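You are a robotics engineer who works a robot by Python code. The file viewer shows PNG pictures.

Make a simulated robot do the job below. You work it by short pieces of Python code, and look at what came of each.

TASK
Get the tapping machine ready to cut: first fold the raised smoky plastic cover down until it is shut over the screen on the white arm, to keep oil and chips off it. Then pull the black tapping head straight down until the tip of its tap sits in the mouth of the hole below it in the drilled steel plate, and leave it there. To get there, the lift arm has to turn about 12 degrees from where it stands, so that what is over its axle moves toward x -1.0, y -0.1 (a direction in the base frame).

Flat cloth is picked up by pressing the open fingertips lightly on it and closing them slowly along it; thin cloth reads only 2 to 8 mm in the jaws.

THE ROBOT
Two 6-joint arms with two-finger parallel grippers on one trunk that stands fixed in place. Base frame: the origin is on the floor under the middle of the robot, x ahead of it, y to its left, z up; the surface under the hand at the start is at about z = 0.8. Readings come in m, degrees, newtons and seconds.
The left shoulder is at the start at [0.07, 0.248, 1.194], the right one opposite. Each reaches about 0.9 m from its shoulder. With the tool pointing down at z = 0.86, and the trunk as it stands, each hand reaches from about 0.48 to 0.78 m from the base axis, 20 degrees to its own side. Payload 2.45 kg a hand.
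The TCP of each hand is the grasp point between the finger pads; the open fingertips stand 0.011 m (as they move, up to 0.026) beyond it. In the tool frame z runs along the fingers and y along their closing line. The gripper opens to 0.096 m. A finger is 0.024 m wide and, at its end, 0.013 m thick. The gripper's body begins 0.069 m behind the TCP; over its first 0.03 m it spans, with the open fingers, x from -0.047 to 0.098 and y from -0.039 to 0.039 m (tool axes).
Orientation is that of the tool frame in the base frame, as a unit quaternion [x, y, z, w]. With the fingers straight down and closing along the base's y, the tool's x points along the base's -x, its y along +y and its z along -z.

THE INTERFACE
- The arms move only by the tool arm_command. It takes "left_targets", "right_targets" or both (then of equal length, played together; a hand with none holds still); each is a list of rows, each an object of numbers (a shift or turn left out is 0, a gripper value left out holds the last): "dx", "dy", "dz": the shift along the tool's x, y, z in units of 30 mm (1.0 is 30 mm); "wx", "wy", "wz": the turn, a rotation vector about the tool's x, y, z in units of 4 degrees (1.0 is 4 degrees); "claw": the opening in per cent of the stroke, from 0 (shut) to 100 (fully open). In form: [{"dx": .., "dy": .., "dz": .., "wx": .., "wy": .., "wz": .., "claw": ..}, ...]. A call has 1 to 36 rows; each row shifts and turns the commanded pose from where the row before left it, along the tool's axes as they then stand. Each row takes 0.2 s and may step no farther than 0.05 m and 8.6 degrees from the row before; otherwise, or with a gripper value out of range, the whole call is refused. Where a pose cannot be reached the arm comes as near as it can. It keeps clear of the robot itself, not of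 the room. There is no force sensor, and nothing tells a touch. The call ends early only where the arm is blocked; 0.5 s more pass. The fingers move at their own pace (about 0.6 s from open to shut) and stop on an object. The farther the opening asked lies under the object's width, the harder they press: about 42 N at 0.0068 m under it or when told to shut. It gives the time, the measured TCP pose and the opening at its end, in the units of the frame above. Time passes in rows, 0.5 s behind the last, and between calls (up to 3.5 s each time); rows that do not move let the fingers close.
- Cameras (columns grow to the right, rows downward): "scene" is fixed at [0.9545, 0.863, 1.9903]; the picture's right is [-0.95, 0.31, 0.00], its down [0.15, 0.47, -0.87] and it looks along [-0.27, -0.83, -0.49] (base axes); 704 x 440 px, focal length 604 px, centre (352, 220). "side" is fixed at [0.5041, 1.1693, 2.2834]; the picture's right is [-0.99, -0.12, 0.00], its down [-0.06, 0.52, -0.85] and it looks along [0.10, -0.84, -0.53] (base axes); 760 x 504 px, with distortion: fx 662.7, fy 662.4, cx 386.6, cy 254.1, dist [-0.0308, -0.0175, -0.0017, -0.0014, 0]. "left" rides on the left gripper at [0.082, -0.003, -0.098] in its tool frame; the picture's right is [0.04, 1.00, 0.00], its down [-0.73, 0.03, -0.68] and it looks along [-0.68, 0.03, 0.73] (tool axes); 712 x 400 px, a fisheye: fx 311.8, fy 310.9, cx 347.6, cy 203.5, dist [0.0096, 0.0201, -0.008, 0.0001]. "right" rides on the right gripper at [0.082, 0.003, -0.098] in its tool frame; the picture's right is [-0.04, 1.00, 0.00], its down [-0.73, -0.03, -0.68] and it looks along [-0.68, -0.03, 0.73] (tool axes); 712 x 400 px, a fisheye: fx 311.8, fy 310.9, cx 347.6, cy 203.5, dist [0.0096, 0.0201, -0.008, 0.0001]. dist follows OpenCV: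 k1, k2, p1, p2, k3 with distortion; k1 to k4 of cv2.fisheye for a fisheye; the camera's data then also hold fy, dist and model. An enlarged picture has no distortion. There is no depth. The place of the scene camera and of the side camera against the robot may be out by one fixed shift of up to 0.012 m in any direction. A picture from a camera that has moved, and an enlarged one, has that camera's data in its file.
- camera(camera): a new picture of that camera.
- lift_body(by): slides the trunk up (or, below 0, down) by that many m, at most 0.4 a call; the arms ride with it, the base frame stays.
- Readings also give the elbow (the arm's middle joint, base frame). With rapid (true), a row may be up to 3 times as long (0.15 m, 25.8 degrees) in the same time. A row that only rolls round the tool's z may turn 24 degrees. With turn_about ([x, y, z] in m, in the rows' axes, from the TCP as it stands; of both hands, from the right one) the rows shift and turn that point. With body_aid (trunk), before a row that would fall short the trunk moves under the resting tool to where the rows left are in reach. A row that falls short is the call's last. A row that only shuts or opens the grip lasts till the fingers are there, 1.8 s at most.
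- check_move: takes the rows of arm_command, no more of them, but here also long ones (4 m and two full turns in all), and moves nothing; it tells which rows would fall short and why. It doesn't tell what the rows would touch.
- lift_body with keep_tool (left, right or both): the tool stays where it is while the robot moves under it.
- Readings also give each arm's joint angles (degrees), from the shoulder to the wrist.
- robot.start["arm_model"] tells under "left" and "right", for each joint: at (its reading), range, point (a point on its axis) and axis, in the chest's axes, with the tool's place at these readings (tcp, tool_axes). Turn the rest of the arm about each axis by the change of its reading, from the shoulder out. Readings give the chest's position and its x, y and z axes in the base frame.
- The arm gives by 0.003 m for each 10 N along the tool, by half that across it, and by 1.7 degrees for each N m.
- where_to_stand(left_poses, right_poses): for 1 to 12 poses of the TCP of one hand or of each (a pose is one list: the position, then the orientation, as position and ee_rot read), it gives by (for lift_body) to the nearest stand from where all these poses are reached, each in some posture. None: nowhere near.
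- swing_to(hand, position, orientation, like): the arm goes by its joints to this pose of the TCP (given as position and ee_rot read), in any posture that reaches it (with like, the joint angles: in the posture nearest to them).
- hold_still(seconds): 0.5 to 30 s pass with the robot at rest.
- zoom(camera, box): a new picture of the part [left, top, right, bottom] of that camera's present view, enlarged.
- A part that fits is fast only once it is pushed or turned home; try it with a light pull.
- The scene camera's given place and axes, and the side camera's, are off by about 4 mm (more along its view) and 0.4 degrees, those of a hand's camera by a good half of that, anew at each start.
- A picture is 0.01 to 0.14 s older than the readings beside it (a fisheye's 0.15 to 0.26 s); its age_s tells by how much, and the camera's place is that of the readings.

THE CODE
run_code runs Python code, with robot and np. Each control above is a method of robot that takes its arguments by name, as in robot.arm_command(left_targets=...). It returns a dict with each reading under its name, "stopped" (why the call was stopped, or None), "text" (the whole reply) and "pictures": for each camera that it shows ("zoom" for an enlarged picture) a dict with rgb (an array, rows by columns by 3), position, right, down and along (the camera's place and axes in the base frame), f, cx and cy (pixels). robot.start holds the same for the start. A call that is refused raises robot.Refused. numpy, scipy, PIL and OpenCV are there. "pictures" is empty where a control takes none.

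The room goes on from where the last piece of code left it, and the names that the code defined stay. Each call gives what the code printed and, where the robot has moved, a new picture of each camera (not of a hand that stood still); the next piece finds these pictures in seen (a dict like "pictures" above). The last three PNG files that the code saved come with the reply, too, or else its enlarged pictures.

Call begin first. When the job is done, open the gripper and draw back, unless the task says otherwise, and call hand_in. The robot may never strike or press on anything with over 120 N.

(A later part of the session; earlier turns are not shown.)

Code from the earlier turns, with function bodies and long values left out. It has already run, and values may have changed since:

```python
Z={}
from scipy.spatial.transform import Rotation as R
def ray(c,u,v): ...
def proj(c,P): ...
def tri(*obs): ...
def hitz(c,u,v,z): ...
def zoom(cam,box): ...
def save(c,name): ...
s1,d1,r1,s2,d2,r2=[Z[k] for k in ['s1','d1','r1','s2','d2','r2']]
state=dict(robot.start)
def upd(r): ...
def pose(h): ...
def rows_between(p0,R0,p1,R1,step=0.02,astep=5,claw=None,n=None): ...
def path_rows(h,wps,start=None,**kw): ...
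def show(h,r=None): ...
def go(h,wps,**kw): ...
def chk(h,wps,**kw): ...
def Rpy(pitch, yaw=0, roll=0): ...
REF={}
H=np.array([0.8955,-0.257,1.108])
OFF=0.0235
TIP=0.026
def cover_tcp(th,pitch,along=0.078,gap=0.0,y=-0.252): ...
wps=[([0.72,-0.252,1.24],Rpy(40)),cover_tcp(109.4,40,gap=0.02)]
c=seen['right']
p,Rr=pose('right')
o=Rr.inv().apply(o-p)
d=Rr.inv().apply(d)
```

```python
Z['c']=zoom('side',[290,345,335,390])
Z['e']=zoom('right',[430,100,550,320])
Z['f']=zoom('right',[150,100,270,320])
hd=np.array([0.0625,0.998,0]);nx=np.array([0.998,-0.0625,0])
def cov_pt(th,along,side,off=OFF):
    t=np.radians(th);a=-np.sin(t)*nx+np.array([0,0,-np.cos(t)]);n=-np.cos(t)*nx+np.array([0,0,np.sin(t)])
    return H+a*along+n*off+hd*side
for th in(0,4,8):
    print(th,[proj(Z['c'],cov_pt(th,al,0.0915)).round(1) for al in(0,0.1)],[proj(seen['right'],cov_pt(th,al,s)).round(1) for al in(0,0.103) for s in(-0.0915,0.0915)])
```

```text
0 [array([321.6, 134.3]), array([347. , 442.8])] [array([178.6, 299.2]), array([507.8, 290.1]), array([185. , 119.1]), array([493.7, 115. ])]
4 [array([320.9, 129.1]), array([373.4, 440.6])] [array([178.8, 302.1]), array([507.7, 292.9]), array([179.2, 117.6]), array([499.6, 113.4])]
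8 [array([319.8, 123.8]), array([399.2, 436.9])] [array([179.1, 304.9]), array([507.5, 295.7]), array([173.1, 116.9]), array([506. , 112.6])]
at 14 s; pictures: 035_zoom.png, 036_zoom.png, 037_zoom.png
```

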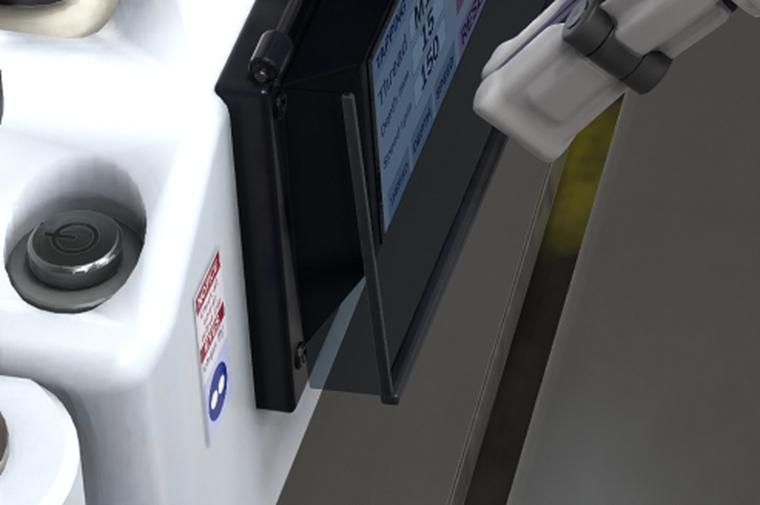

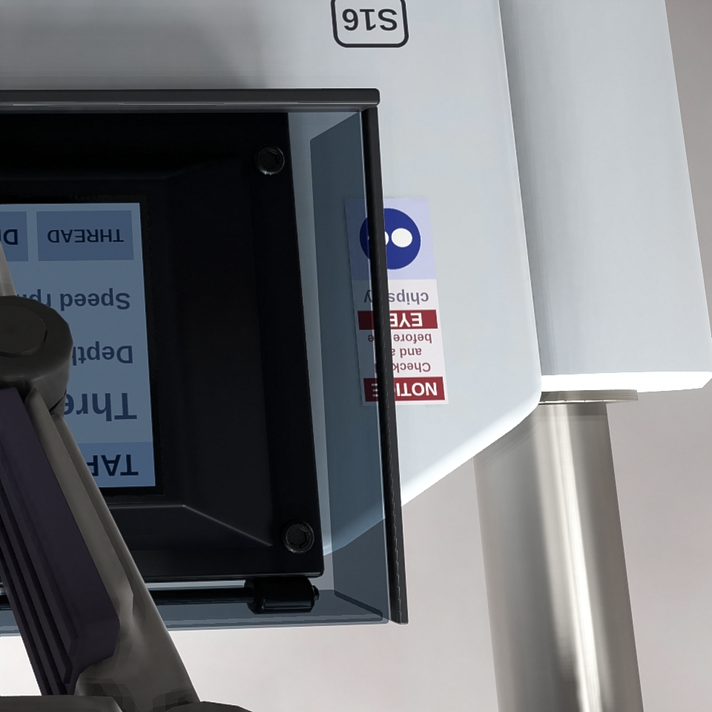

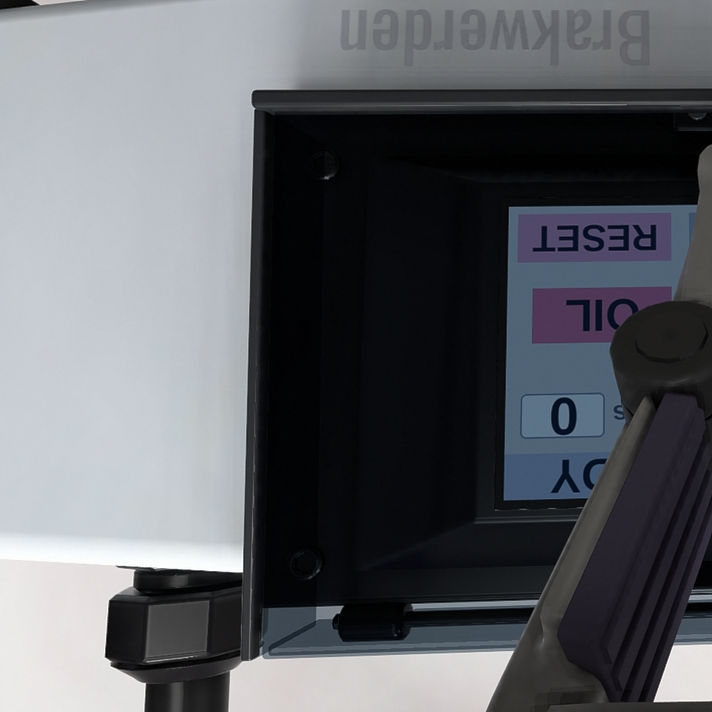

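```python
p,Rr=pose('right')
go('right',[(p+[0.003,0,0],None)],n=3)
Z['c2']=zoom('side',[290,345,335,390])
Z['e2']=zoom('right',[430,100,550,320])
```

```text
right t 14.8 p [ 0.8412 -0.2517  1.0552] z [ 0.643 -0.006 -0.766] x [-0.766  0.006 -0.643] open 0.0002 J [117.8, 0.3, 0.0, 57.3, -0.6, -20.2, 0.6] elb [0.4146, -0.2511, 1.3417] stopped None
at 15 s; pictures: scene, side, 039_zoom.png, 040_zoom.png
```

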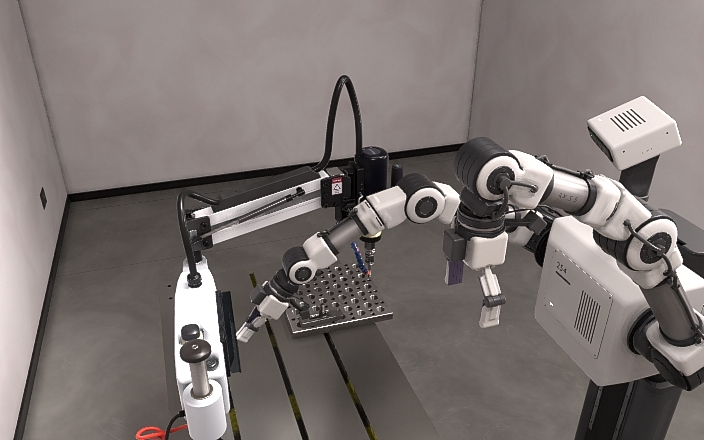

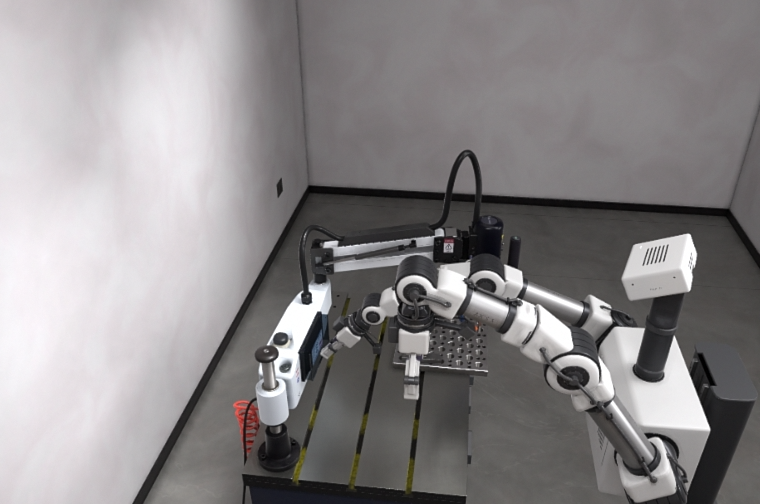

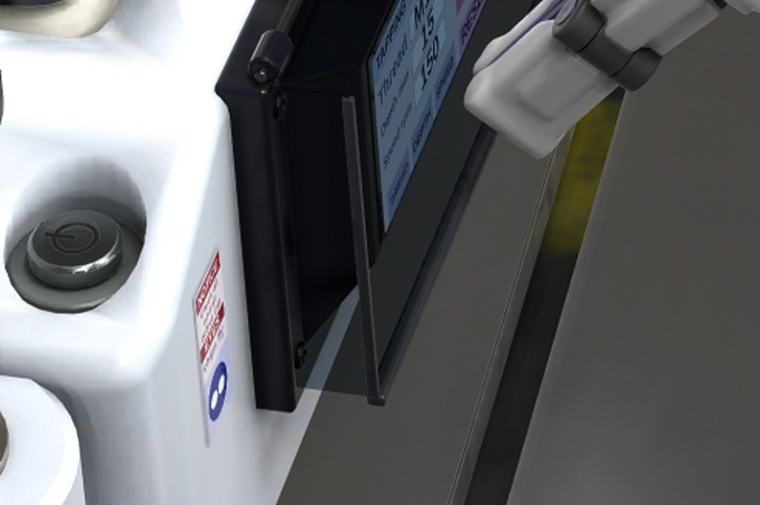

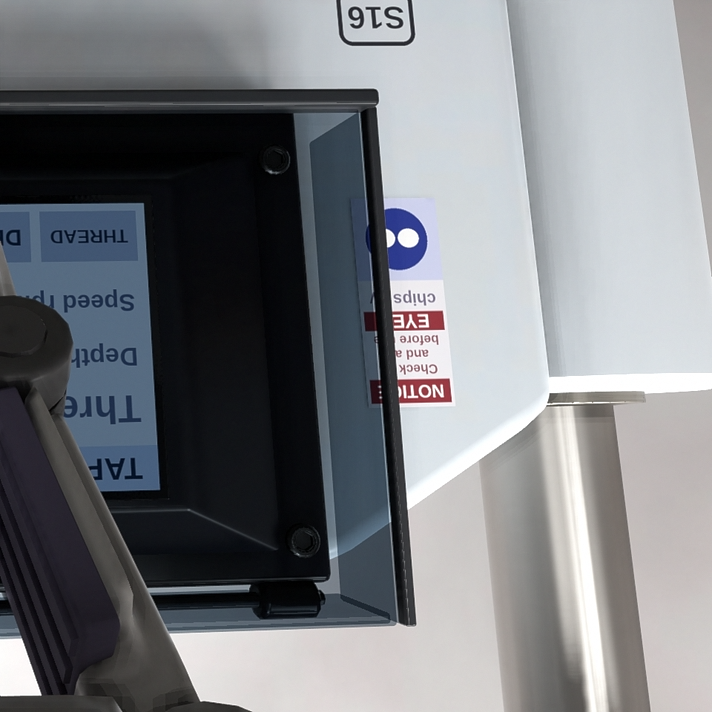

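```python
p,Rr=pose('right')
go('right',[(p+[0.0015,0,-0.0005],None)],n=2)
Z['c3']=zoom('side',[290,345,335,390])
```

```text
right t 15.4 p [ 0.8424 -0.2526  1.0541] z [ 0.643 -0.006 -0.766] x [-0.766  0.006 -0.643] open 0.0002 J [117.6, 0.3, 0.0, 56.8, -0.6, -20.5, 0.6] elb [0.4169, -0.2497, 1.3412] stopped None
at 15 s; pictures: scene, side, 043_zoom.png
```

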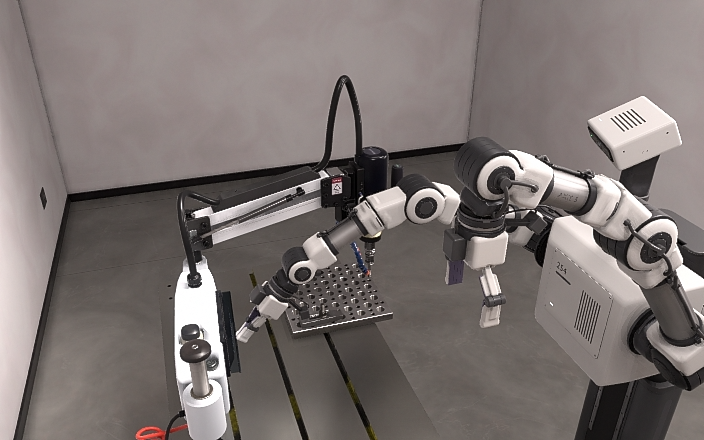

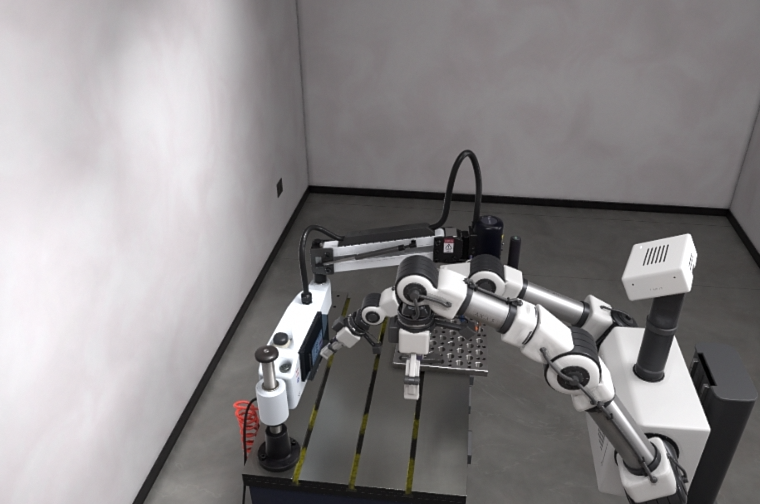

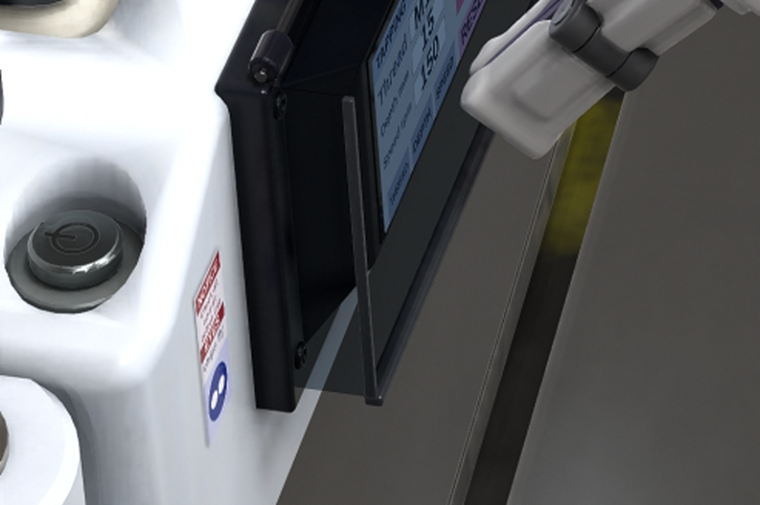

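```python
p,Rr=pose('right')
go('right',[(p+[0.0015,0,-0.0005],None)],n=2)
Z['c4']=zoom('side',[290,345,335,390])
p,Rr=pose('right')
go('right',[(p+[-0.04,0,0.01],None),([0.70,-0.25,1.12],Rpy(35))])
Z['c5']=zoom('side',[290,345,335,390])
Z['tap_s2']=zoom('scene',[340,245,400,305])
print(np.abs(Z['tap_s2']['rgb'].astype(int)-REF['tap_s']['rgb']).mean())
```

```text
right t 16.0 p [ 0.8425 -0.2525  1.0541] z [ 0.643 -0.006 -0.766] x [-0.766  0.006 -0.643] open 0.0002 J [117.4, 0.2, 0.0, 56.4, -0.8, -20.8, 0.8] elb [0.42, -0.2467, 1.3386] stopped None
right t 18.4 p [ 0.7009 -0.2488  1.1191] z [ 0.576  0.008 -0.817] x [-0.817 -0.004 -0.576] open 0.0002 J [142.5, 0.5, 0.0, 93.9, 1.3, -13.2, -1.9] elb [0.3222, -0.2516, 1.4747] stopped None
16.19326037362259
at 18 s; pictures: scene, right, side, 046_zoom.png, 048_zoom.png, 049_zoom.png
```

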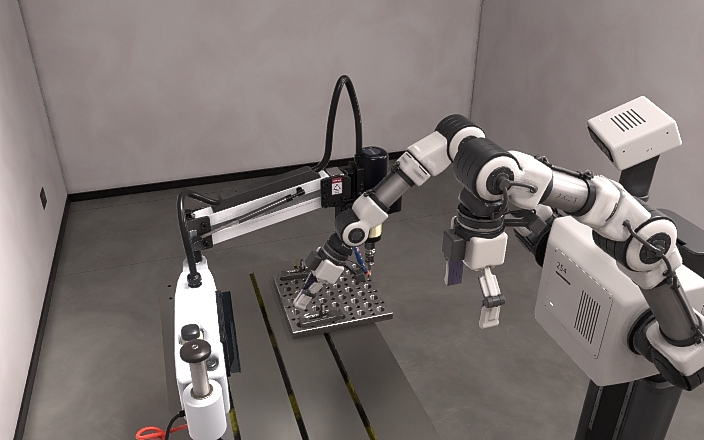

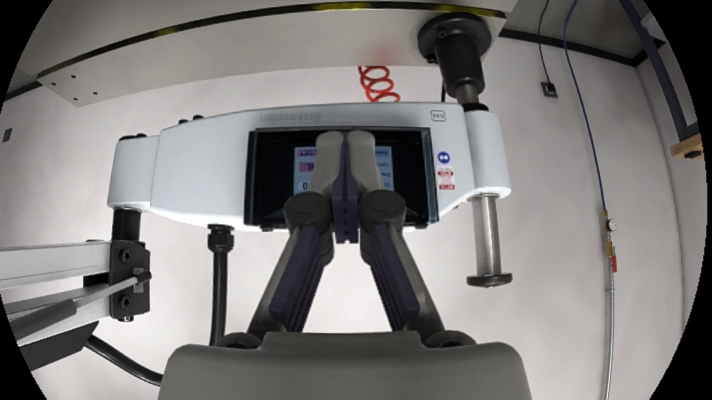

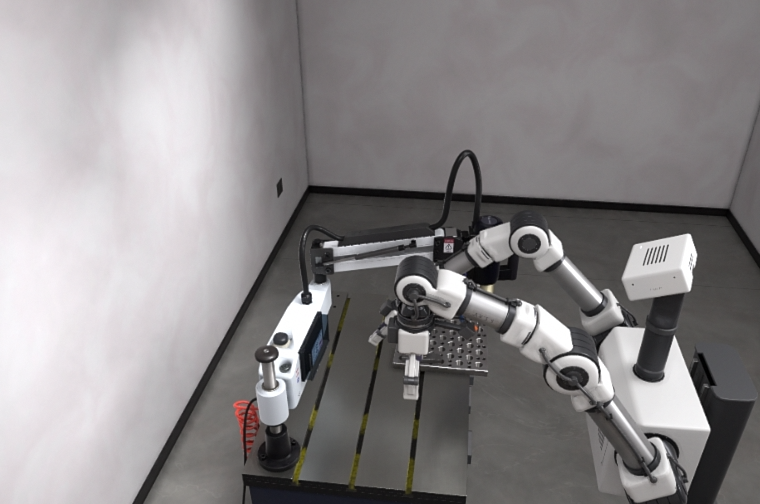

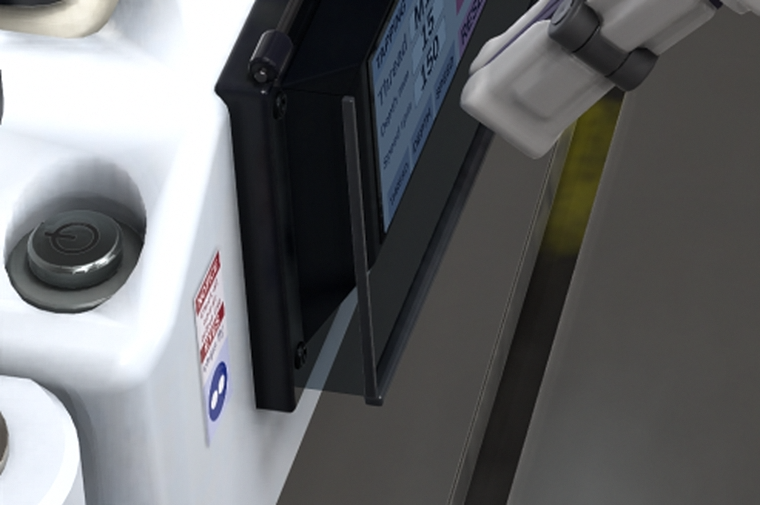

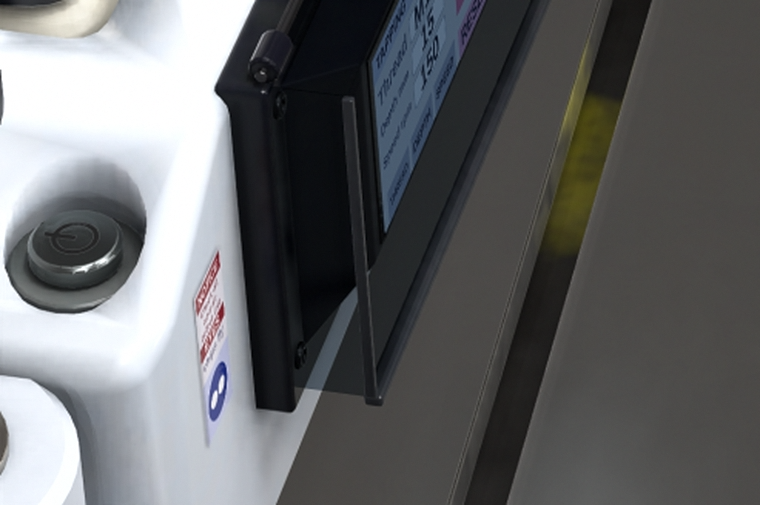

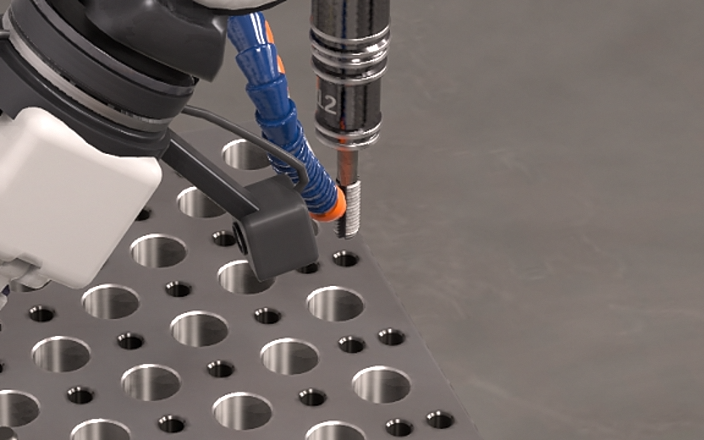

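```python
from scipy.optimize import least_squares
AM=robot.start['arm_model']
def fk(h,q,full=False):
    m=AM[h];Rt=np.eye(3);t=np.zeros(3);pts=[]
    for i in range(7):
        P=np.array(m['point'][i]);pts.append(Rt@P+t)
        ax=np.array(m['axis'][i]);
        if np.linalg.norm(ax)<.5: continue
        Ri=R.from_rotvec(ax/np.linalg.norm(ax)*np.radians(q[i]-m['at'][i])).as_matrix()
        t=Rt@(P-Ri@P)+t;Rt=Rt@Ri
    C=np.array(state['chest axes']).T;c=np.array(state['chest position'])
    p=C@(Rt@np.array(m['tcp'])+t)+c;Rm=C@Rt@np.array(m['tool_axes']).T
    if full: return p,R.from_matrix(Rm),[C@x+c for x in pts]
    return p,R.from_matrix(Rm)
idx=[0,1,3,4,5,6]
def ik(h,p,Rr,q0=None,tries=25,dz=0):
    rg=np.array(AM[h]['range'])[idx];sols=[];rng=np.random.default_rng(0)
    p=np.array(p,float)-[0,0,dz]
    def full(x):
        q=np.zeros(7);q[idx]=x;return q
    def res(x):
        a,b=fk(h,full(x));return np.r_[a-p,0.3*(b*Rr.inv()).as_rotvec()]
    starts=[np.clip(np.array(q0)[idx],rg[:,0]+.01,rg[:,1]-.01)] if q0 is not None else [rng.uniform(rg[:,0],rg[:,1]) for _ in range(tries)]
    for x0 in starts:
        s=least_squares(res,x0,bounds=(rg[:,0],rg[:,1]),x_scale=50,max_nfev=60)
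        if s.cost<1e-6 and not any(np.abs(full(s.x)-q).max()<3 for q in sols): sols.append(full(s.x))
    return sols
print(fk('right',state['right_joint angles'])[0],state['right_position'],state['chest position'])
hp=np.array([0.318,-0.643,1.19])
import time;t0=time.time()
for yaw in(0,-25,-50):
  for pitch in(90,70):
    for roll in(0,180):
        for q in ik('right',hp,Rpy(pitch,yaw,roll),tries=10):
            print(yaw,pitch,roll,q.round(0),'elb',fk('right',q,True)[2][3].round(2))
print(time.time()-t0)
```

```text
[ 0.69819364 -0.25084459  1.12147814] [0.7009, -0.2488, 1.1191] [0.0057, -0.0008, 1.1934]
12.174774408340454
at 18 s; pictures: none, as the robot has not moved
```

```python
p,Rr=pose('right')
print(ik('right',p,Rr,tries=6))
for yaw in(0,-25,-50,-75):
  for pitch in(90,60):
    print(yaw,pitch,robot.where_to_stand(right_poses=[list(hp)+list(Rpy(pitch,yaw).as_quat())])['text'])
```

```text
[array([141.9143612 ,   0.18674787,   0.        ,  93.16853679,
         1.60571209, -13.55144371,  -1.96282343])]
0 90 by: None
0 60 by: None
-25 90 by: None
-25 60 by: None
-50 90 by: None
-50 60 by: None
-75 90 by: None
-75 60 by: None
at 18 s; pictures: scene, side
```

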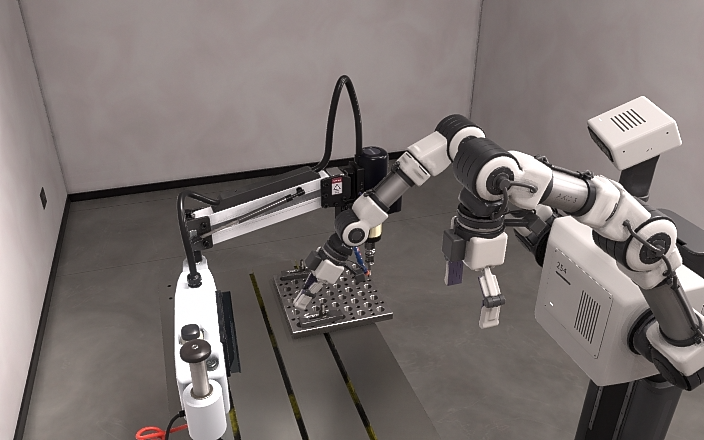

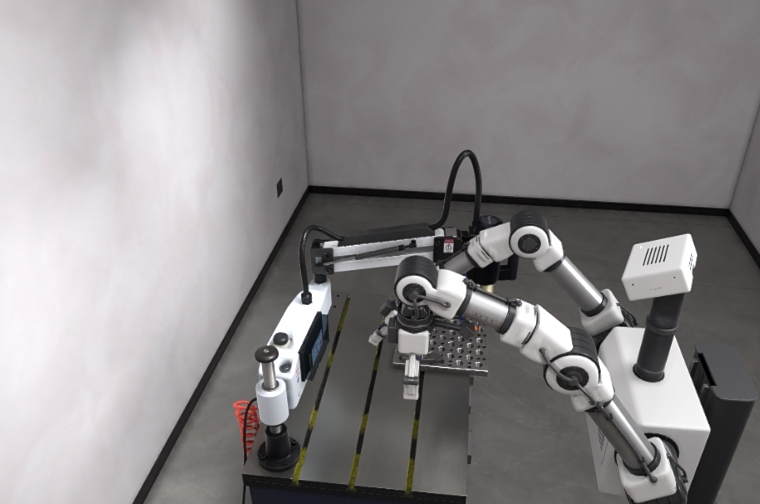

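```python
from scipy.optimize import brentq
def rot(ax,a): ax=np.array(ax,float);return R.from_rotvec(ax/np.linalg.norm(ax)*a).as_matrix()
def wrap(a): return (a+180)%360-180
def aik(h,p,Rr,dz=0,lim=True):
    m=AM[h];at=np.array(m['at']);ax=[np.array(a) for a in m['axis']];P=[np.array(a) for a in m['point']];rg=np.array(m['range'])
    C=np.array(state['chest axes']).T;c=np.array(state['chest position'])+[0,0,dz]
    pc=C.T@(np.array(p)-c);Rc=C.T@Rr.as_matrix();T0=np.array(m['tool_axes']).T
    Rtot=Rc@np.linalg.inv(T0)
    W=pc-Rtot@(np.array(m['tcp'])-P[5]);S=P[1];D=np.linalg.norm(W-S)
    u=P[3]-S;f=P[5]-P[3];L1=np.linalg.norm(u);L2=np.linalg.norm(f)
    ce=(D*D-L1*L1-L2*L2)/(2*L1*L2)
    if abs(ce)>1: return []
    e0=np.arctan2(np.cross(u,f)@ax[3],u@f);d4=np.arccos(ce)-e0
    R4=rot(ax[3],d4);w=u+R4@f;a2=ax[1]/np.linalg.norm(ax[1])
    A=(w-a2*(a2@w))[1];B=np.cross(a2,w)[1];Cc=(W-S)[1]-a2[1]*(a2@w);rr=np.hypot(A,B)
    if abs(Cc)>rr: return []
    out=[]
    for s in(1,-1):
        d2=np.arctan2(B,A)+s*np.arccos(Cc/rr);R2=rot(a2,d2);w2=R2@w;t=W-S
        d1=np.arctan2(t[2],t[0])-np.arctan2(w2[2],w2[0]);R1=rot(ax[0],d1)
        Rw=(R1@R2@R4).T@Rtot
        a5,a6,a7=[a/np.linalg.norm(a) for a in ax[4:7]];v=Rw@a7
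        A6=a5@a7;B6=a5@np.cross(a6,a7);r6=np.hypot(A6,B6);c6=np.clip((a5@v)/r6,-1,1)
        for s2_ in(1,-1):
            d6=np.arctan2(B6,A6)+s2_*np.arccos(c6);R6=rot(a6,d6);x=R6@a7
            xp=x-a5*(a5@x);vp=v-a5*(a5@v);d5=np.arctan2(a5@np.cross(xp,vp),xp@vp)
            R7=(rot(a5,d5)@R6).T@Rw;d7=R.from_matrix(R7).as_rotvec()@a7
            q=wrap(at+np.degrees([d1,d2,0,d4,d5,d6,d7]))
            if not lim or np.all((q>=rg[:,0]-1e-6)&(q<=rg[:,1]+1e-6)): out.append(q)
    return out
def margin(h,q):
    rg=np.array(AM[h]['range'])[idx];return np.minimum(q[idx]-rg[:,0],rg[:,1]-q[idx]).min()
print(aik('right',*pose('right')))
for dz in(0.16,0.08,0,-0.1,-0.2,-0.3,-0.4,-0.5):
  for pitch in(120,105,90,75,60,45,30,0):
    ok=[]
    for yaw in range(30,-151,-15):
        a=aik('right',[0.318,-0.643,1.19],Rpy(pitch,yaw),dz)+aik('right',[0.318,-0.643,1.19],Rpy(pitch,yaw,180),dz)
        b=aik('right',[0.318,-0.643,1.10],Rpy(pitch,yaw),dz)+aik('right',[0.318,-0.643,1.10],Rpy(pitch,yaw,180),dz)
        if a or b: ok.append(f"{yaw}{'a' if a else ''}{'b' if b else ''}")
    if ok: print(dz,pitch,ok)
```

```text
[array([141.91223523,   0.18645171,   0.        ,  93.1649972 ,
         1.60592286, -13.5554245 ,  -1.96273756])]
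0.16 120 ['30b', '15b', '0b', '-15b', '-30b', '-45b', '-60b', '-75ab', '-90ab', '-105a']
0.16 105 ['-45b', '-60b', '-75b', '-90b', '-105b', '-120b', '-135b', '-150b']
0.16 90 ['-75b', '-90b', '-105b', '-120ab', '-135ab', '-150ab']
0.16 75 ['-90b', '-105b', '-120ab', '-135ab', '-150ab']
0.16 60 ['-105b', '-120ab', '-135ab', '-150ab']
0.16 45 ['-120b', '-135ab', '-150ab']
0.16 30 ['-150b']
0.08 120 ['-60b', '-75b', '-90b', '-105b']
0.08 90 ['-120b', '-135b', '-150b']
0.08 75 ['-105b', '-120b', '-135b', '-150b']
0.08 60 ['-120b', '-135ab', '-150ab']
0.08 45 ['-135b', '-150ab']
0 60 ['-135b', '-150b']
0 45 ['-150b']
-0.4 90 ['15a', '0a', '-15a']
-0.5 120 ['30a', '15a']
-0.5 105 ['30a', '15a', '0a', '-15a', '-30a', '-45a', '-60a', '-135a', '-150a']
-0.5 90 ['15a', '0ab', '-15a', '-30a', '-45a', '-135a']
-0.5 75 ['-120a']
-0.5 60 ['-120b']
-0.5 30 ['-45b']
at 18 s; pictures: none, as the robot has not moved
```

```python
for dz in(0,0.15):
  for P in([0.58,-0.36,1.0],[0.45,-0.38,1.0],[0.33,-0.40,1.0],[0.25,-0.42,1.0],[0.45,-0.36,1.15],[0.33,-0.38,1.15]):
    for pitch,yaw in((20,-90),(45,-90),(20,-60),(45,-120)):
        s=aik('right',P,Rpy(pitch,yaw),dz)
        if s: print(dz,P,pitch,yaw,[q.round(0).tolist() for q in s])
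```

```text
0 [0.58, -0.36, 1.0] 20 -90 [[133.0, 6.0, 0.0, 95.0, 142.0, 42.0, -65.0], [133.0, 6.0, 0.0, 95.0, -38.0, -42.0, 115.0]]
0 [0.58, -0.36, 1.0] 45 -90 [[127.0, -5.0, 0.0, 95.0, 123.0, 53.0, -42.0], [127.0, -5.0, 0.0, 95.0, -57.0, -53.0, 138.0]]
0 [0.58, -0.36, 1.0] 20 -60 [[136.0, 9.0, 0.0, 104.0, 130.0, 29.0, -82.0], [136.0, 9.0, 0.0, 104.0, -50.0, -29.0, 98.0]]
0 [0.58, -0.36, 1.0] 45 -120 [[119.0, -2.0, 0.0, 75.0, 142.0, 75.0, -38.0], [119.0, -2.0, 0.0, 75.0, -38.0, -75.0, 142.0]]
0 [0.45, -0.38, 1.0] 20 -90 [[144.0, 15.0, 0.0, 124.0, 114.0, 35.0, -39.0], [144.0, 15.0, 0.0, 124.0, -66.0, -35.0, 141.0]]
0 [0.45, -0.38, 1.0] 45 -90 [[136.0, -4.0, 0.0, 124.0, 106.0, 44.0, -18.0], [136.0, -4.0, 0.0, 124.0, -74.0, -44.0, 162.0]]
0 [0.45, -0.38, 1.0] 20 -60 [[147.0, 21.0, 0.0, 130.0, 90.0, 32.0, -48.0], [147.0, 21.0, 0.0, 130.0, -90.0, -32.0, 132.0]]
0 [0.45, -0.38, 1.0] 45 -120 [[132.0, 1.0, 0.0, 109.0, 134.0, 59.0, -23.0], [132.0, 1.0, 0.0, 109.0, -46.0, -59.0, 157.0]]
0 [0.33, -0.4, 1.0] 45 -120 [[138.0, 8.0, 0.0, 133.0, 117.0, 52.0, -3.0]]
0 [0.45, -0.36, 1.15] 20 -90 [[163.0, 9.0, 0.0, 118.0, 142.0, 51.0, -66.0], [163.0, 9.0, 0.0, 118.0, -38.0, -51.0, 114.0]]
0 [0.45, -0.36, 1.15] 45 -90 [[158.0, -8.0, 0.0, 121.0, 130.0, 52.0, -49.0], [158.0, -8.0, 0.0, 121.0, -50.0, -52.0, 131.0]]
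0 [0.45, -0.36, 1.15] 20 -60 [[168.0, 13.0, 0.0, 125.0, 133.0, 41.0, -88.0], [168.0, 13.0, 0.0, 125.0, -47.0, -41.0, 92.0]]
0 [0.45, -0.36, 1.15] 45 -120 [[150.0, -3.0, 0.0, 107.0, 143.0, 74.0, -39.0], [150.0, -3.0, 0.0, 107.0, -37.0, -74.0, 141.0]]
0 [0.33, -0.38, 1.15] 45 -120 [[163.0, 1.0, 0.0, 131.0, 137.0, 66.0, -30.0], [163.0, 1.0, 0.0, 131.0, -43.0, -66.0, 150.0]]
0.15 [0.58, -0.36, 1.0] 20 -90 [[114.0, 6.0, 0.0, 90.0, 132.0, 31.0, -52.0], [114.0, 6.0, 0.0, 90.0, -48.0, -31.0, 128.0]]
0.15 [0.58, -0.36, 1.0] 45 -90 [[107.0, -5.0, 0.0, 86.0, 115.0, 49.0, -29.0], [107.0, -5.0, 0.0, 86.0, -65.0, -49.0, 151.0]]
0.15 [0.58, -0.36, 1.0] 20 -60 [[116.0, 8.0, 0.0, 98.0, 105.0, 20.0, -55.0], [116.0, 8.0, 0.0, 98.0, -75.0, -20.0, 125.0]]
0.15 [0.58, -0.36, 1.0] 45 -120 [[100.0, -2.0, 0.0, 65.0, 140.0, 69.0, -32.0], [100.0, -2.0, 0.0, 65.0, -40.0, -69.0, 148.0]]
0.15 [0.45, -0.38, 1.0] 20 -90 [[120.0, 14.0, 0.0, 118.0, 85.0, 26.0, -7.0]]
0.15 [0.45, -0.38, 1.0] 45 -90 [[112.0, -3.0, 0.0, 114.0, 91.0, 44.0, 3.0]]
0.15 [0.45, -0.38, 1.0] 20 -60 [[121.0, 18.0, 0.0, 124.0, 52.0, 30.0, -7.0]]
0.15 [0.45, -0.38, 1.0] 45 -120 [[111.0, 1.0, 0.0, 100.0, 127.0, 51.0, -12.0], [111.0, 1.0, 0.0, 100.0, -53.0, -51.0, 168.0]]
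0.15 [0.33, -0.4, 1.0] 20 -90 [[121.0, 29.0, 0.0, 138.0, 52.0, 43.0, 18.0], [121.0, 29.0, 0.0, 138.0, -128.0, -43.0, -162.0]]
0.15 [0.33, -0.4, 1.0] 45 -90 [[110.0, 2.0, 0.0, 135.0, 66.0, 51.0, 33.0], [110.0, 2.0, 0.0, 135.0, -114.0, -51.0, -147.0]]
0.15 [0.33, -0.4, 1.0] 20 -60 [[121.0, 38.0, 0.0, 143.0, 34.0, 53.0, -3.0]]
0.15 [0.33, -0.4, 1.0] 45 -120 [[112.0, 6.0, 0.0, 123.0, 104.0, 44.0, 15.0], [112.0, 6.0, 0.0, 123.0, -76.0, -44.0, -165.0]]
0.15 [0.25, -0.42, 1.0] 45 -120 [[110.0, 15.0, 0.0, 136.0, 82.0, 48.0, 37.0], [110.0, 15.0, 0.0, 136.0, -98.0, -48.0, -143.0]]
0.15 [0.45, -0.36, 1.15] 20 -90 [[144.0, 10.0, 0.0, 124.0, 119.0, 33.0, -40.0], [144.0, 10.0, 0.0, 124.0, -61.0, -33.0, 140.0]]
0.15 [0.45, -0.36, 1.15] 45 -90 [[136.0, -9.0, 0.0, 124.0, 111.0, 42.0, -20.0], [136.0, -9.0, 0.0, 124.0, -69.0, -42.0, 160.0]]
0.15 [0.45, -0.36, 1.15] 20 -60 [[147.0, 15.0, 0.0, 131.0, 92.0, 28.0, -45.0], [147.0, 15.0, 0.0, 131.0, -88.0, -28.0, 135.0]]
0.15 [0.45, -0.36, 1.15] 45 -120 [[132.0, -3.0, 0.0, 109.0, 138.0, 59.0, -24.0], [132.0, -3.0, 0.0, 109.0, -42.0, -59.0, 156.0]]
0.15 [0.33, -0.38, 1.15] 45 -120 [[138.0, 1.0, 0.0, 133.0, 123.0, 48.0, -5.0]]
at 18 s; pictures: none, as the robot has not moved
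```

```python
def sim(h,wps,every=3,step=0.02,astep=5,quiet=False):
    p,Rr=pose(h);q=np.array(state[h+'_joint angles']);k=0;mx=0
    for p1,R1 in wps:
        p1=np.array(p1,float);R1=Rr if R1 is None else R1
        rv=(Rr.inv()*R1).as_rotvec();n=max(1,int(np.ceil(max(np.linalg.norm(p1-p)/step,np.degrees(np.linalg.norm(rv))/astep))))
        for i in range(1,n+1):
            pp=p+(p1-p)*i/n;RR=Rr*R.from_rotvec(rv*i/n);s=aik(h,pp,RR)
            if not s: print('NO IK',pp.round(3));continue
            q1=min(s,key=lambda x:np.abs(x-q).max());mx=max(mx,np.abs(q1-q).max());q=q1;k+=1
            if not quiet and(k%every==0 or i==n):
                pts=fk(h,q,True)[2];print(pp.round(3),q.round(0),'elb',pts[3].round(2),'wr',pts[5].round(2))
        p,Rr=p1,R1
    print('max joint step',round(mx,1))
r=upd(robot.lift_body(by=0.15));print(r['text'])
upd(robot.arm_command(right_targets=[dict(claw=100)]))
wps=[([0.68,-0.25,1.18],Rpy(75)),([0.60,-0.33,1.12],Rpy(55,-60)),([0.56,-0.36,1.05],Rpy(35,-105))]
sim('right',wps);chk('right',wps)
```

```text
t: 20.8
left_position: [0.5647, 0.2473, 1.595]
left_ee_rot: [0.0, 1.0, 0.001, -0.001]
left_opening: 0.0959
left_joint angles: [150.1, 0.0, 0.0, 36.8, 0.0, -113.2, 0.0]
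left_elbow: [0.2802, 0.2494, 1.6533]
right_position: [0.7027, -0.2507, 1.2699]
right_ee_rot: [-0.002, 0.953, 0.002, 0.302]
right_opening: 0.0002
right_joint angles: [142.7, 0.5, 0.0, 93.8, 1.2, -13.5, -1.9]
right_elbow: [0.3196, -0.2499, 1.6231]
trunk travel left (down, up): [-0.829, 0.011]
chest position: [0.0053, 0.0008, 1.3424]
chest axes: [[1.0, 0.0, -0.0044], [0.0, 1.0, 0.0], [0.0044, 0.0, 1.0]]
[ 0.694 -0.25   1.24 ] [140.   1.   0. 105.  -1.  13.   1.] elb [ 0.33 -0.25  1.61] wr [ 0.54 -0.25  1.38]
[ 0.687 -0.25   1.21 ] [135.   1.   0. 113.  -1.  40.  -0.] elb [ 0.36 -0.25  1.58] wr [ 0.51 -0.25  1.31]
[ 0.68 -0.25  1.18] [125.   1.   0. 115.  -0.  65.  -0.] elb [ 0.4  -0.25  1.53] wr [ 0.48 -0.25  1.23]
[ 0.662 -0.268  1.166] [126.  -5.   0. 117.  17.  61.   2.] elb [ 0.39 -0.21  1.54] wr [ 0.47 -0.22  1.23]
[ 0.643 -0.287  1.152] [126. -10.   0. 116.  35.  55.   2.] elb [ 0.39 -0.18  1.54] wr [ 0.47 -0.2   1.24]
[ 0.625 -0.305  1.138] [126. -12.   0. 113.  55.  48.  -4.] elb [ 0.39 -0.17  1.53] wr [ 0.49 -0.19  1.24]
[ 0.606 -0.324  1.125] [125. -12.   0. 109.  76.  45. -15.] elb [ 0.39 -0.17  1.53] wr [ 0.51 -0.18  1.24]
[ 0.6  -0.33  1.12] [124. -12.   0. 107.  83.  45. -20.] elb [ 0.39 -0.17  1.53] wr [ 0.52 -0.18  1.24]
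[ 0.592 -0.336  1.106] [123. -10.   0. 103.  95.  44. -24.] elb [ 0.4  -0.18  1.52] wr [ 0.53 -0.19  1.24]
[ 0.58  -0.345  1.085] [121.  -7.   0.  98. 111.  45. -30.] elb [ 0.41 -0.2   1.51] wr [ 0.56 -0.2   1.23]
[ 0.568 -0.354  1.064] [118.  -3.   0.  93. 125.  47. -34.] elb [ 0.42 -0.23  1.49] wr [ 0.58 -0.22  1.22]
[ 0.56 -0.36  1.05] [116.  -0.   0.  89. 133.  49. -36.] elb [ 0.42 -0.25  1.48] wr [ 0.59 -0.25  1.22]
max joint step 9.1
21 every row is in reach
at 22 s; pictures: scene, right, left, side
```

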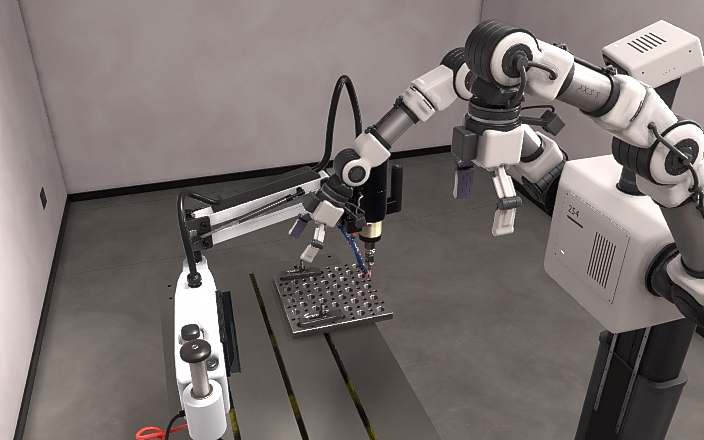

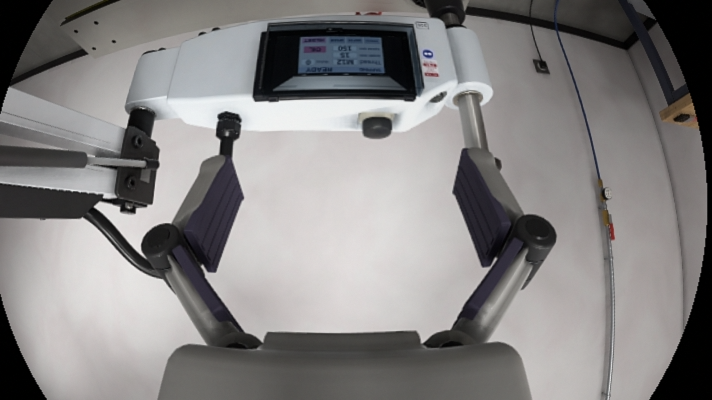

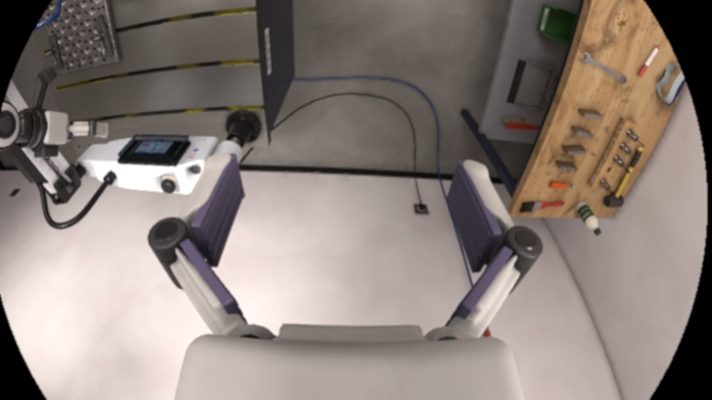

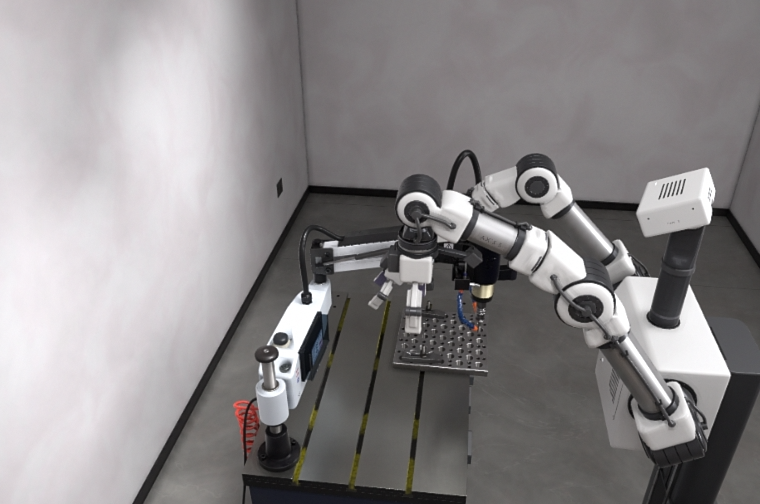

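```python
go('right',wps)
upd(robot.hold_still(seconds=0.5))
VA=robot.camera(camera='right')['pictures']['right']
u,v=proj(VA,[0.41,-0.595,0.87]);print(u,v)
ZA=zoom('right',[u-60,v-60,u+60,v+60])
```

```text
right t 28.7 p [ 0.5606 -0.3618  1.0502] z [-0.142 -0.554 -0.82 ] x [ 0.214  0.792 -0.572] open 0.0957 J [117.2, -0.3, 0.0, 90.7, 131.7, 47.7, -34.7] elb [0.4147, -0.2464, 1.4837] stopped None
290.1055064315353 118.670296782988
at 29 s; pictures: scene, right, side, 067_zoom.png
```

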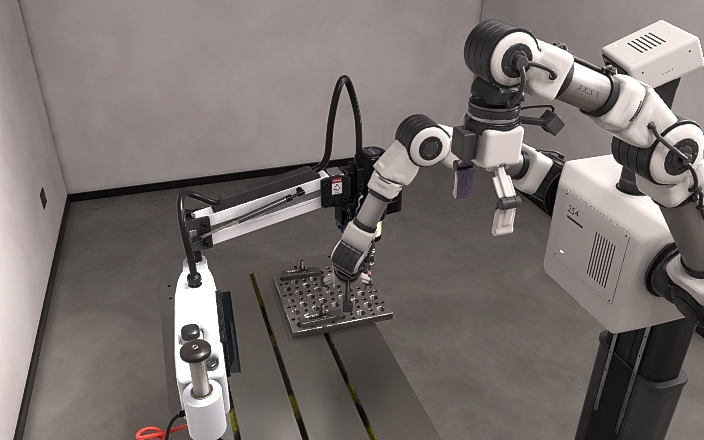

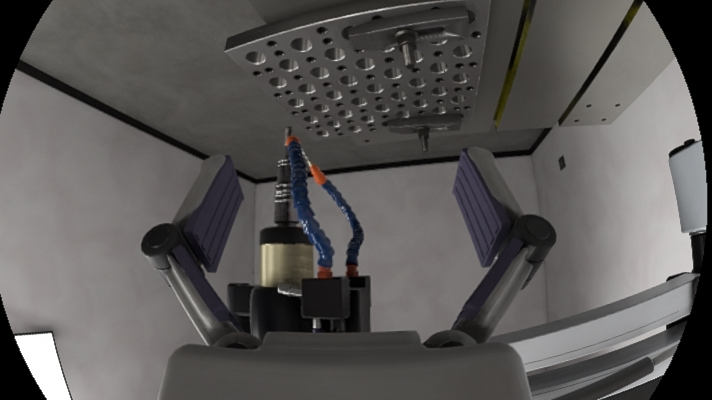

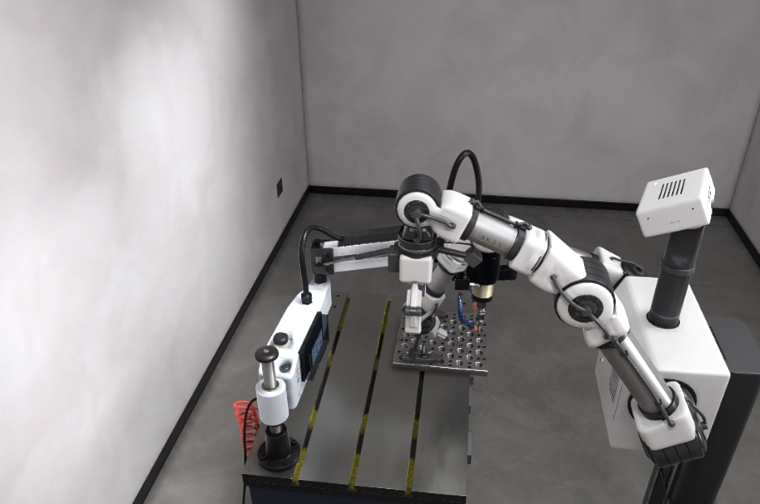

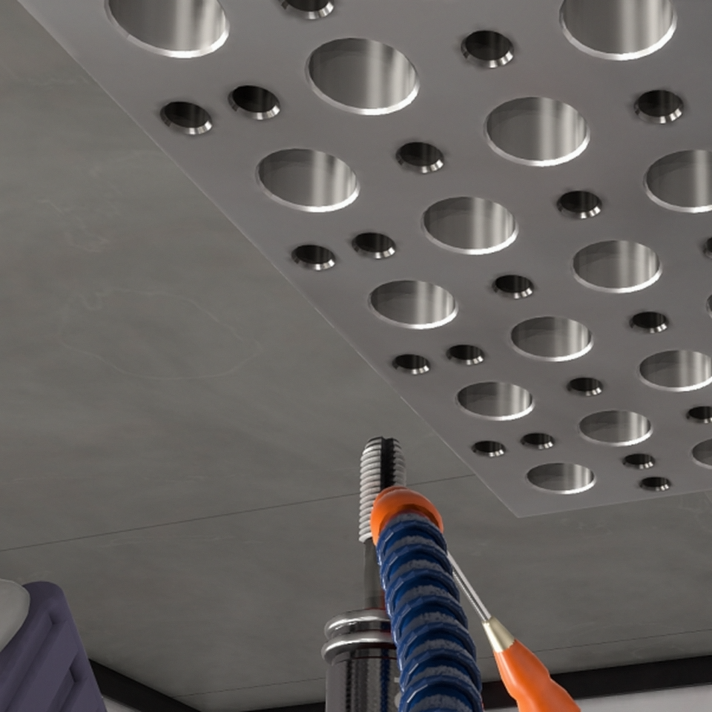

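```python
wps=[([0.34,-0.38,1.02],Rpy(35,-90))]
sim('right',wps);r=chk('right',wps)
if 'every row' in r['text']:
    go('right',wps)
    upd(robot.hold_still(seconds=0.5))
    VB=robot.camera(camera='right')['pictures']['right']
    u,v=proj(VB,[0.41,-0.595,0.87]);print(u,v)
    ZB=zoom('right',[u-60,v-60,u+60,v+60])
    ZB2=zoom('right',[270,180,470,340])
```

```text
[ 0.506 -0.366  1.042] [120.   0.   0. 104. 120.  41. -24.] elb [ 0.41 -0.25  1.5 ] wr [ 0.53 -0.25  1.21]
[ 0.45  -0.371  1.035] [121.   1.   0. 116. 103.  36.  -8.] elb [ 0.41 -0.26  1.51] wr [ 0.47 -0.25  1.2 ]
[ 0.395 -0.375  1.027] [121.   3.   0. 128.  82.  37.  12.] elb [ 0.41 -0.26  1.51] wr [ 0.4  -0.26  1.2 ]
[ 0.34 -0.38  1.02] [118.   5.   0. 138.  63.  43.  30.] elb [ 0.42 -0.28  1.49] wr [ 0.34 -0.26  1.19]
max joint step 7.0
5 every row is in reach
right t 32.2 p [ 0.3396 -0.3788  1.0195] z [ 0.001 -0.571 -0.821] x [ 0.002  0.821 -0.571] open 0.0957 J [118.3, 4.2, 0.0, 138.8, 62.0, 42.7, 31.4] elb [0.4121, -0.2749, 1.4914] stopped None
407.0525963331527 115.24420113311224
at 33 s; pictures: scene, right, side, 073_zoom.png, 074_zoom.png
```

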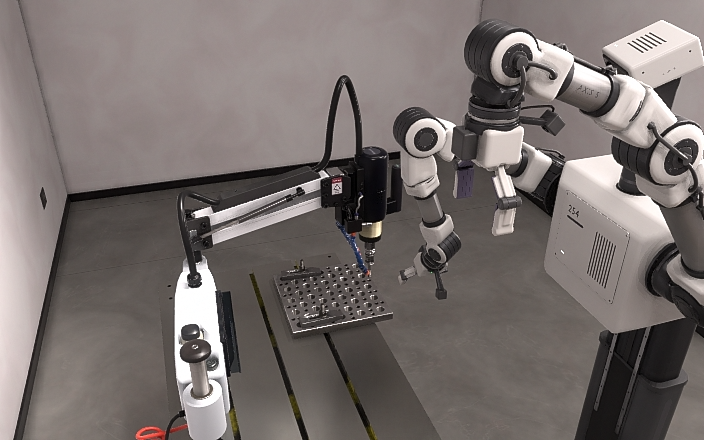

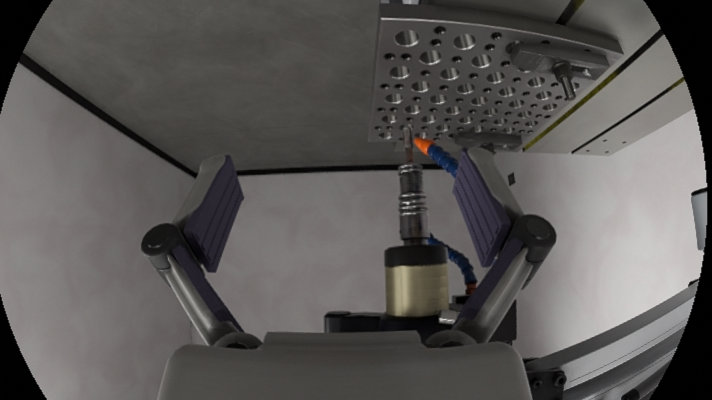

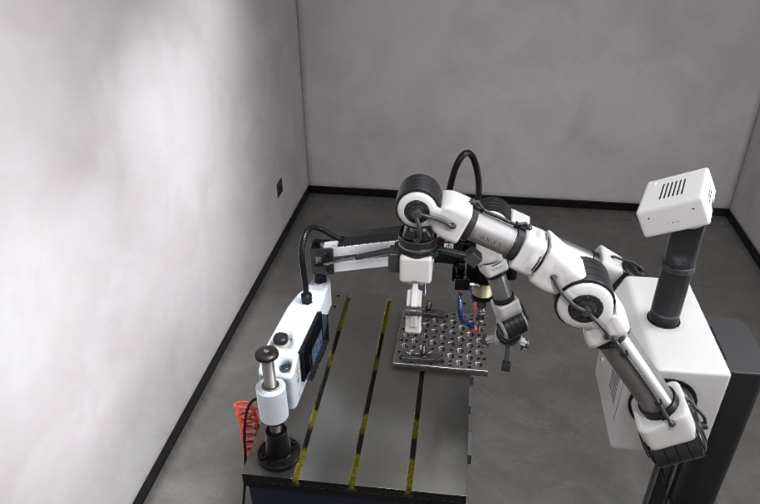

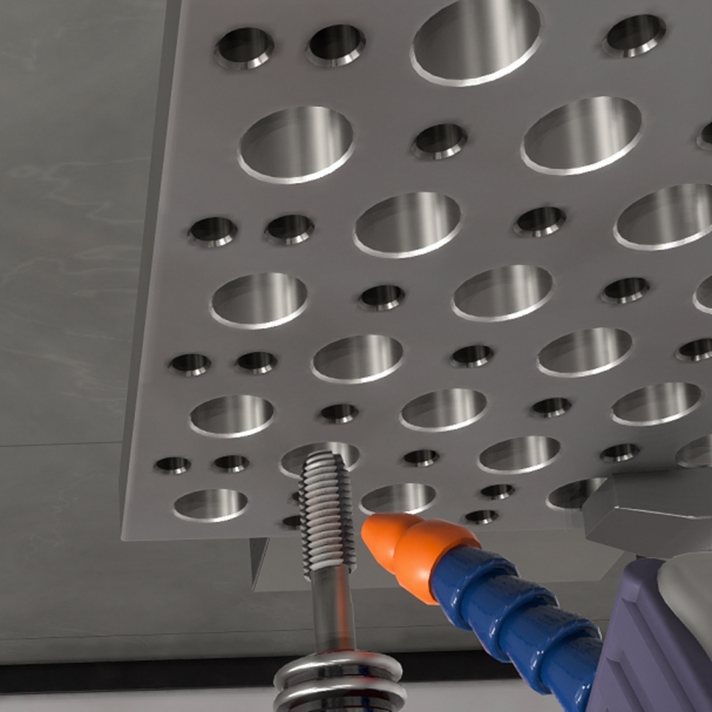

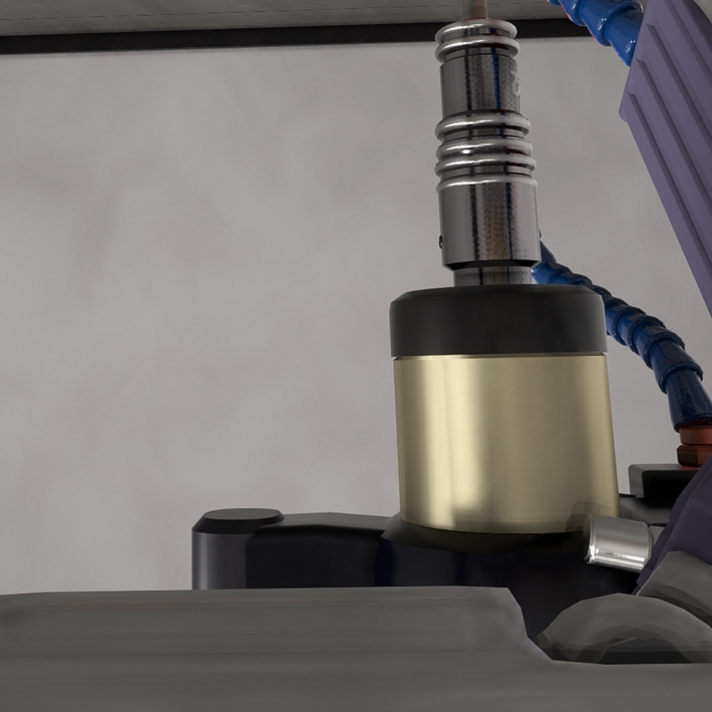

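```python
print('tap tip',tri((ZA,383,444),(ZB,324,458)))
prs=[((186,118),(244,47)),((254,102),(336,45)),((313,257),(212,232)),((373,245),(289,229)),((410,364),(190,364)),((465,354),(256,362)),((419,157),(440,141)),((512,286),(381,297))]
for a,b in prs: print(a,tri((ZA,*a),(ZB,*b)))
print('big',tri((ZA,307,180),(ZB,296,144)),tri((ZA,413,304),(ZB,258,300)))
print('corner',tri((ZA,519,517),(ZB,124,541)))
print('brass bottom', tri((VA,286,226),(VB,415,246)))
print('handle bottom', tri((VA,240,284),(ZB2,240,516)))
wps=[([0.34,-0.38,1.10],Rpy(50,-95))]
sim('right',wps);r=chk('right',wps)
if 'every row' in r['text']:
    go('right',wps)
    upd(robot.hold_still(seconds=0.5))
    VC=robot.camera(camera='right')['pictures']['right']
    ZC=zoom('right',[250,140,490,340])
```

```text
tap tip (array([ 0.4088, -0.5969,  0.8848]), [0.0009, 0.0009])
(186, 118) (array([ 0.387 , -0.5351,  0.8239]), [0.0009, 0.0009])
(254, 102) (array([ 0.4057, -0.5353,  0.824 ]), [0.001, 0.001])
(313, 257) (array([ 0.386 , -0.5975,  0.8239]), [0.0011, 0.0011])
(373, 245) (array([ 0.4046, -0.5977,  0.8239]), [0.001, 0.001])
(410, 364) (array([ 0.3852, -0.6591,  0.8241]), [0.0009, 0.0009])
(465, 354) (array([ 0.4038, -0.6601,  0.8237]), [0.0009, 0.0009])
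(419, 157) (array([ 0.4339, -0.5667,  0.8242]), [0.001, 0.001])
(512, 286) (array([ 0.4328, -0.6294,  0.8239]), [0.001, 0.001])
big (array([ 0.4019, -0.5665,  0.8236]), [0.001, 0.001]) (array([ 0.4008, -0.6297,  0.8231]), [0.001, 0.001])
corner (array([ 0.3708, -0.7823,  0.8228]), [0.001, 0.001])
brass bottom (array([ 0.4076, -0.5958,  1.0264]), [0.0028, 0.0028])
handle bottom (array([ 0.3201, -0.6157,  1.1021]), [0.0009, 0.0009])
[ 0.34  -0.38   1.068] [124.  -4.   0. 139.  79.  42.  23.] elb [ 0.4  -0.22  1.52] wr [ 0.35 -0.24  1.22]
[ 0.34 -0.38  1.1 ] [127.  -9.   0. 139.  91.  43.  16.] elb [ 0.39 -0.19  1.54] wr [ 0.35 -0.22  1.23]
max joint step 5.9
2 every row is in reach
right t 34.6 p [ 0.3403 -0.3805  1.0984] z [-0.074 -0.763 -0.642] x [ 0.059  0.639 -0.767] open 0.0957 J [127.1, -9.2, 0.0, 139.3, 91.0, 43.2, 16.3] elb [0.3838, -0.1827, 1.5417] stopped None
at 35 s; pictures: scene, right, side, 080_zoom.png
```

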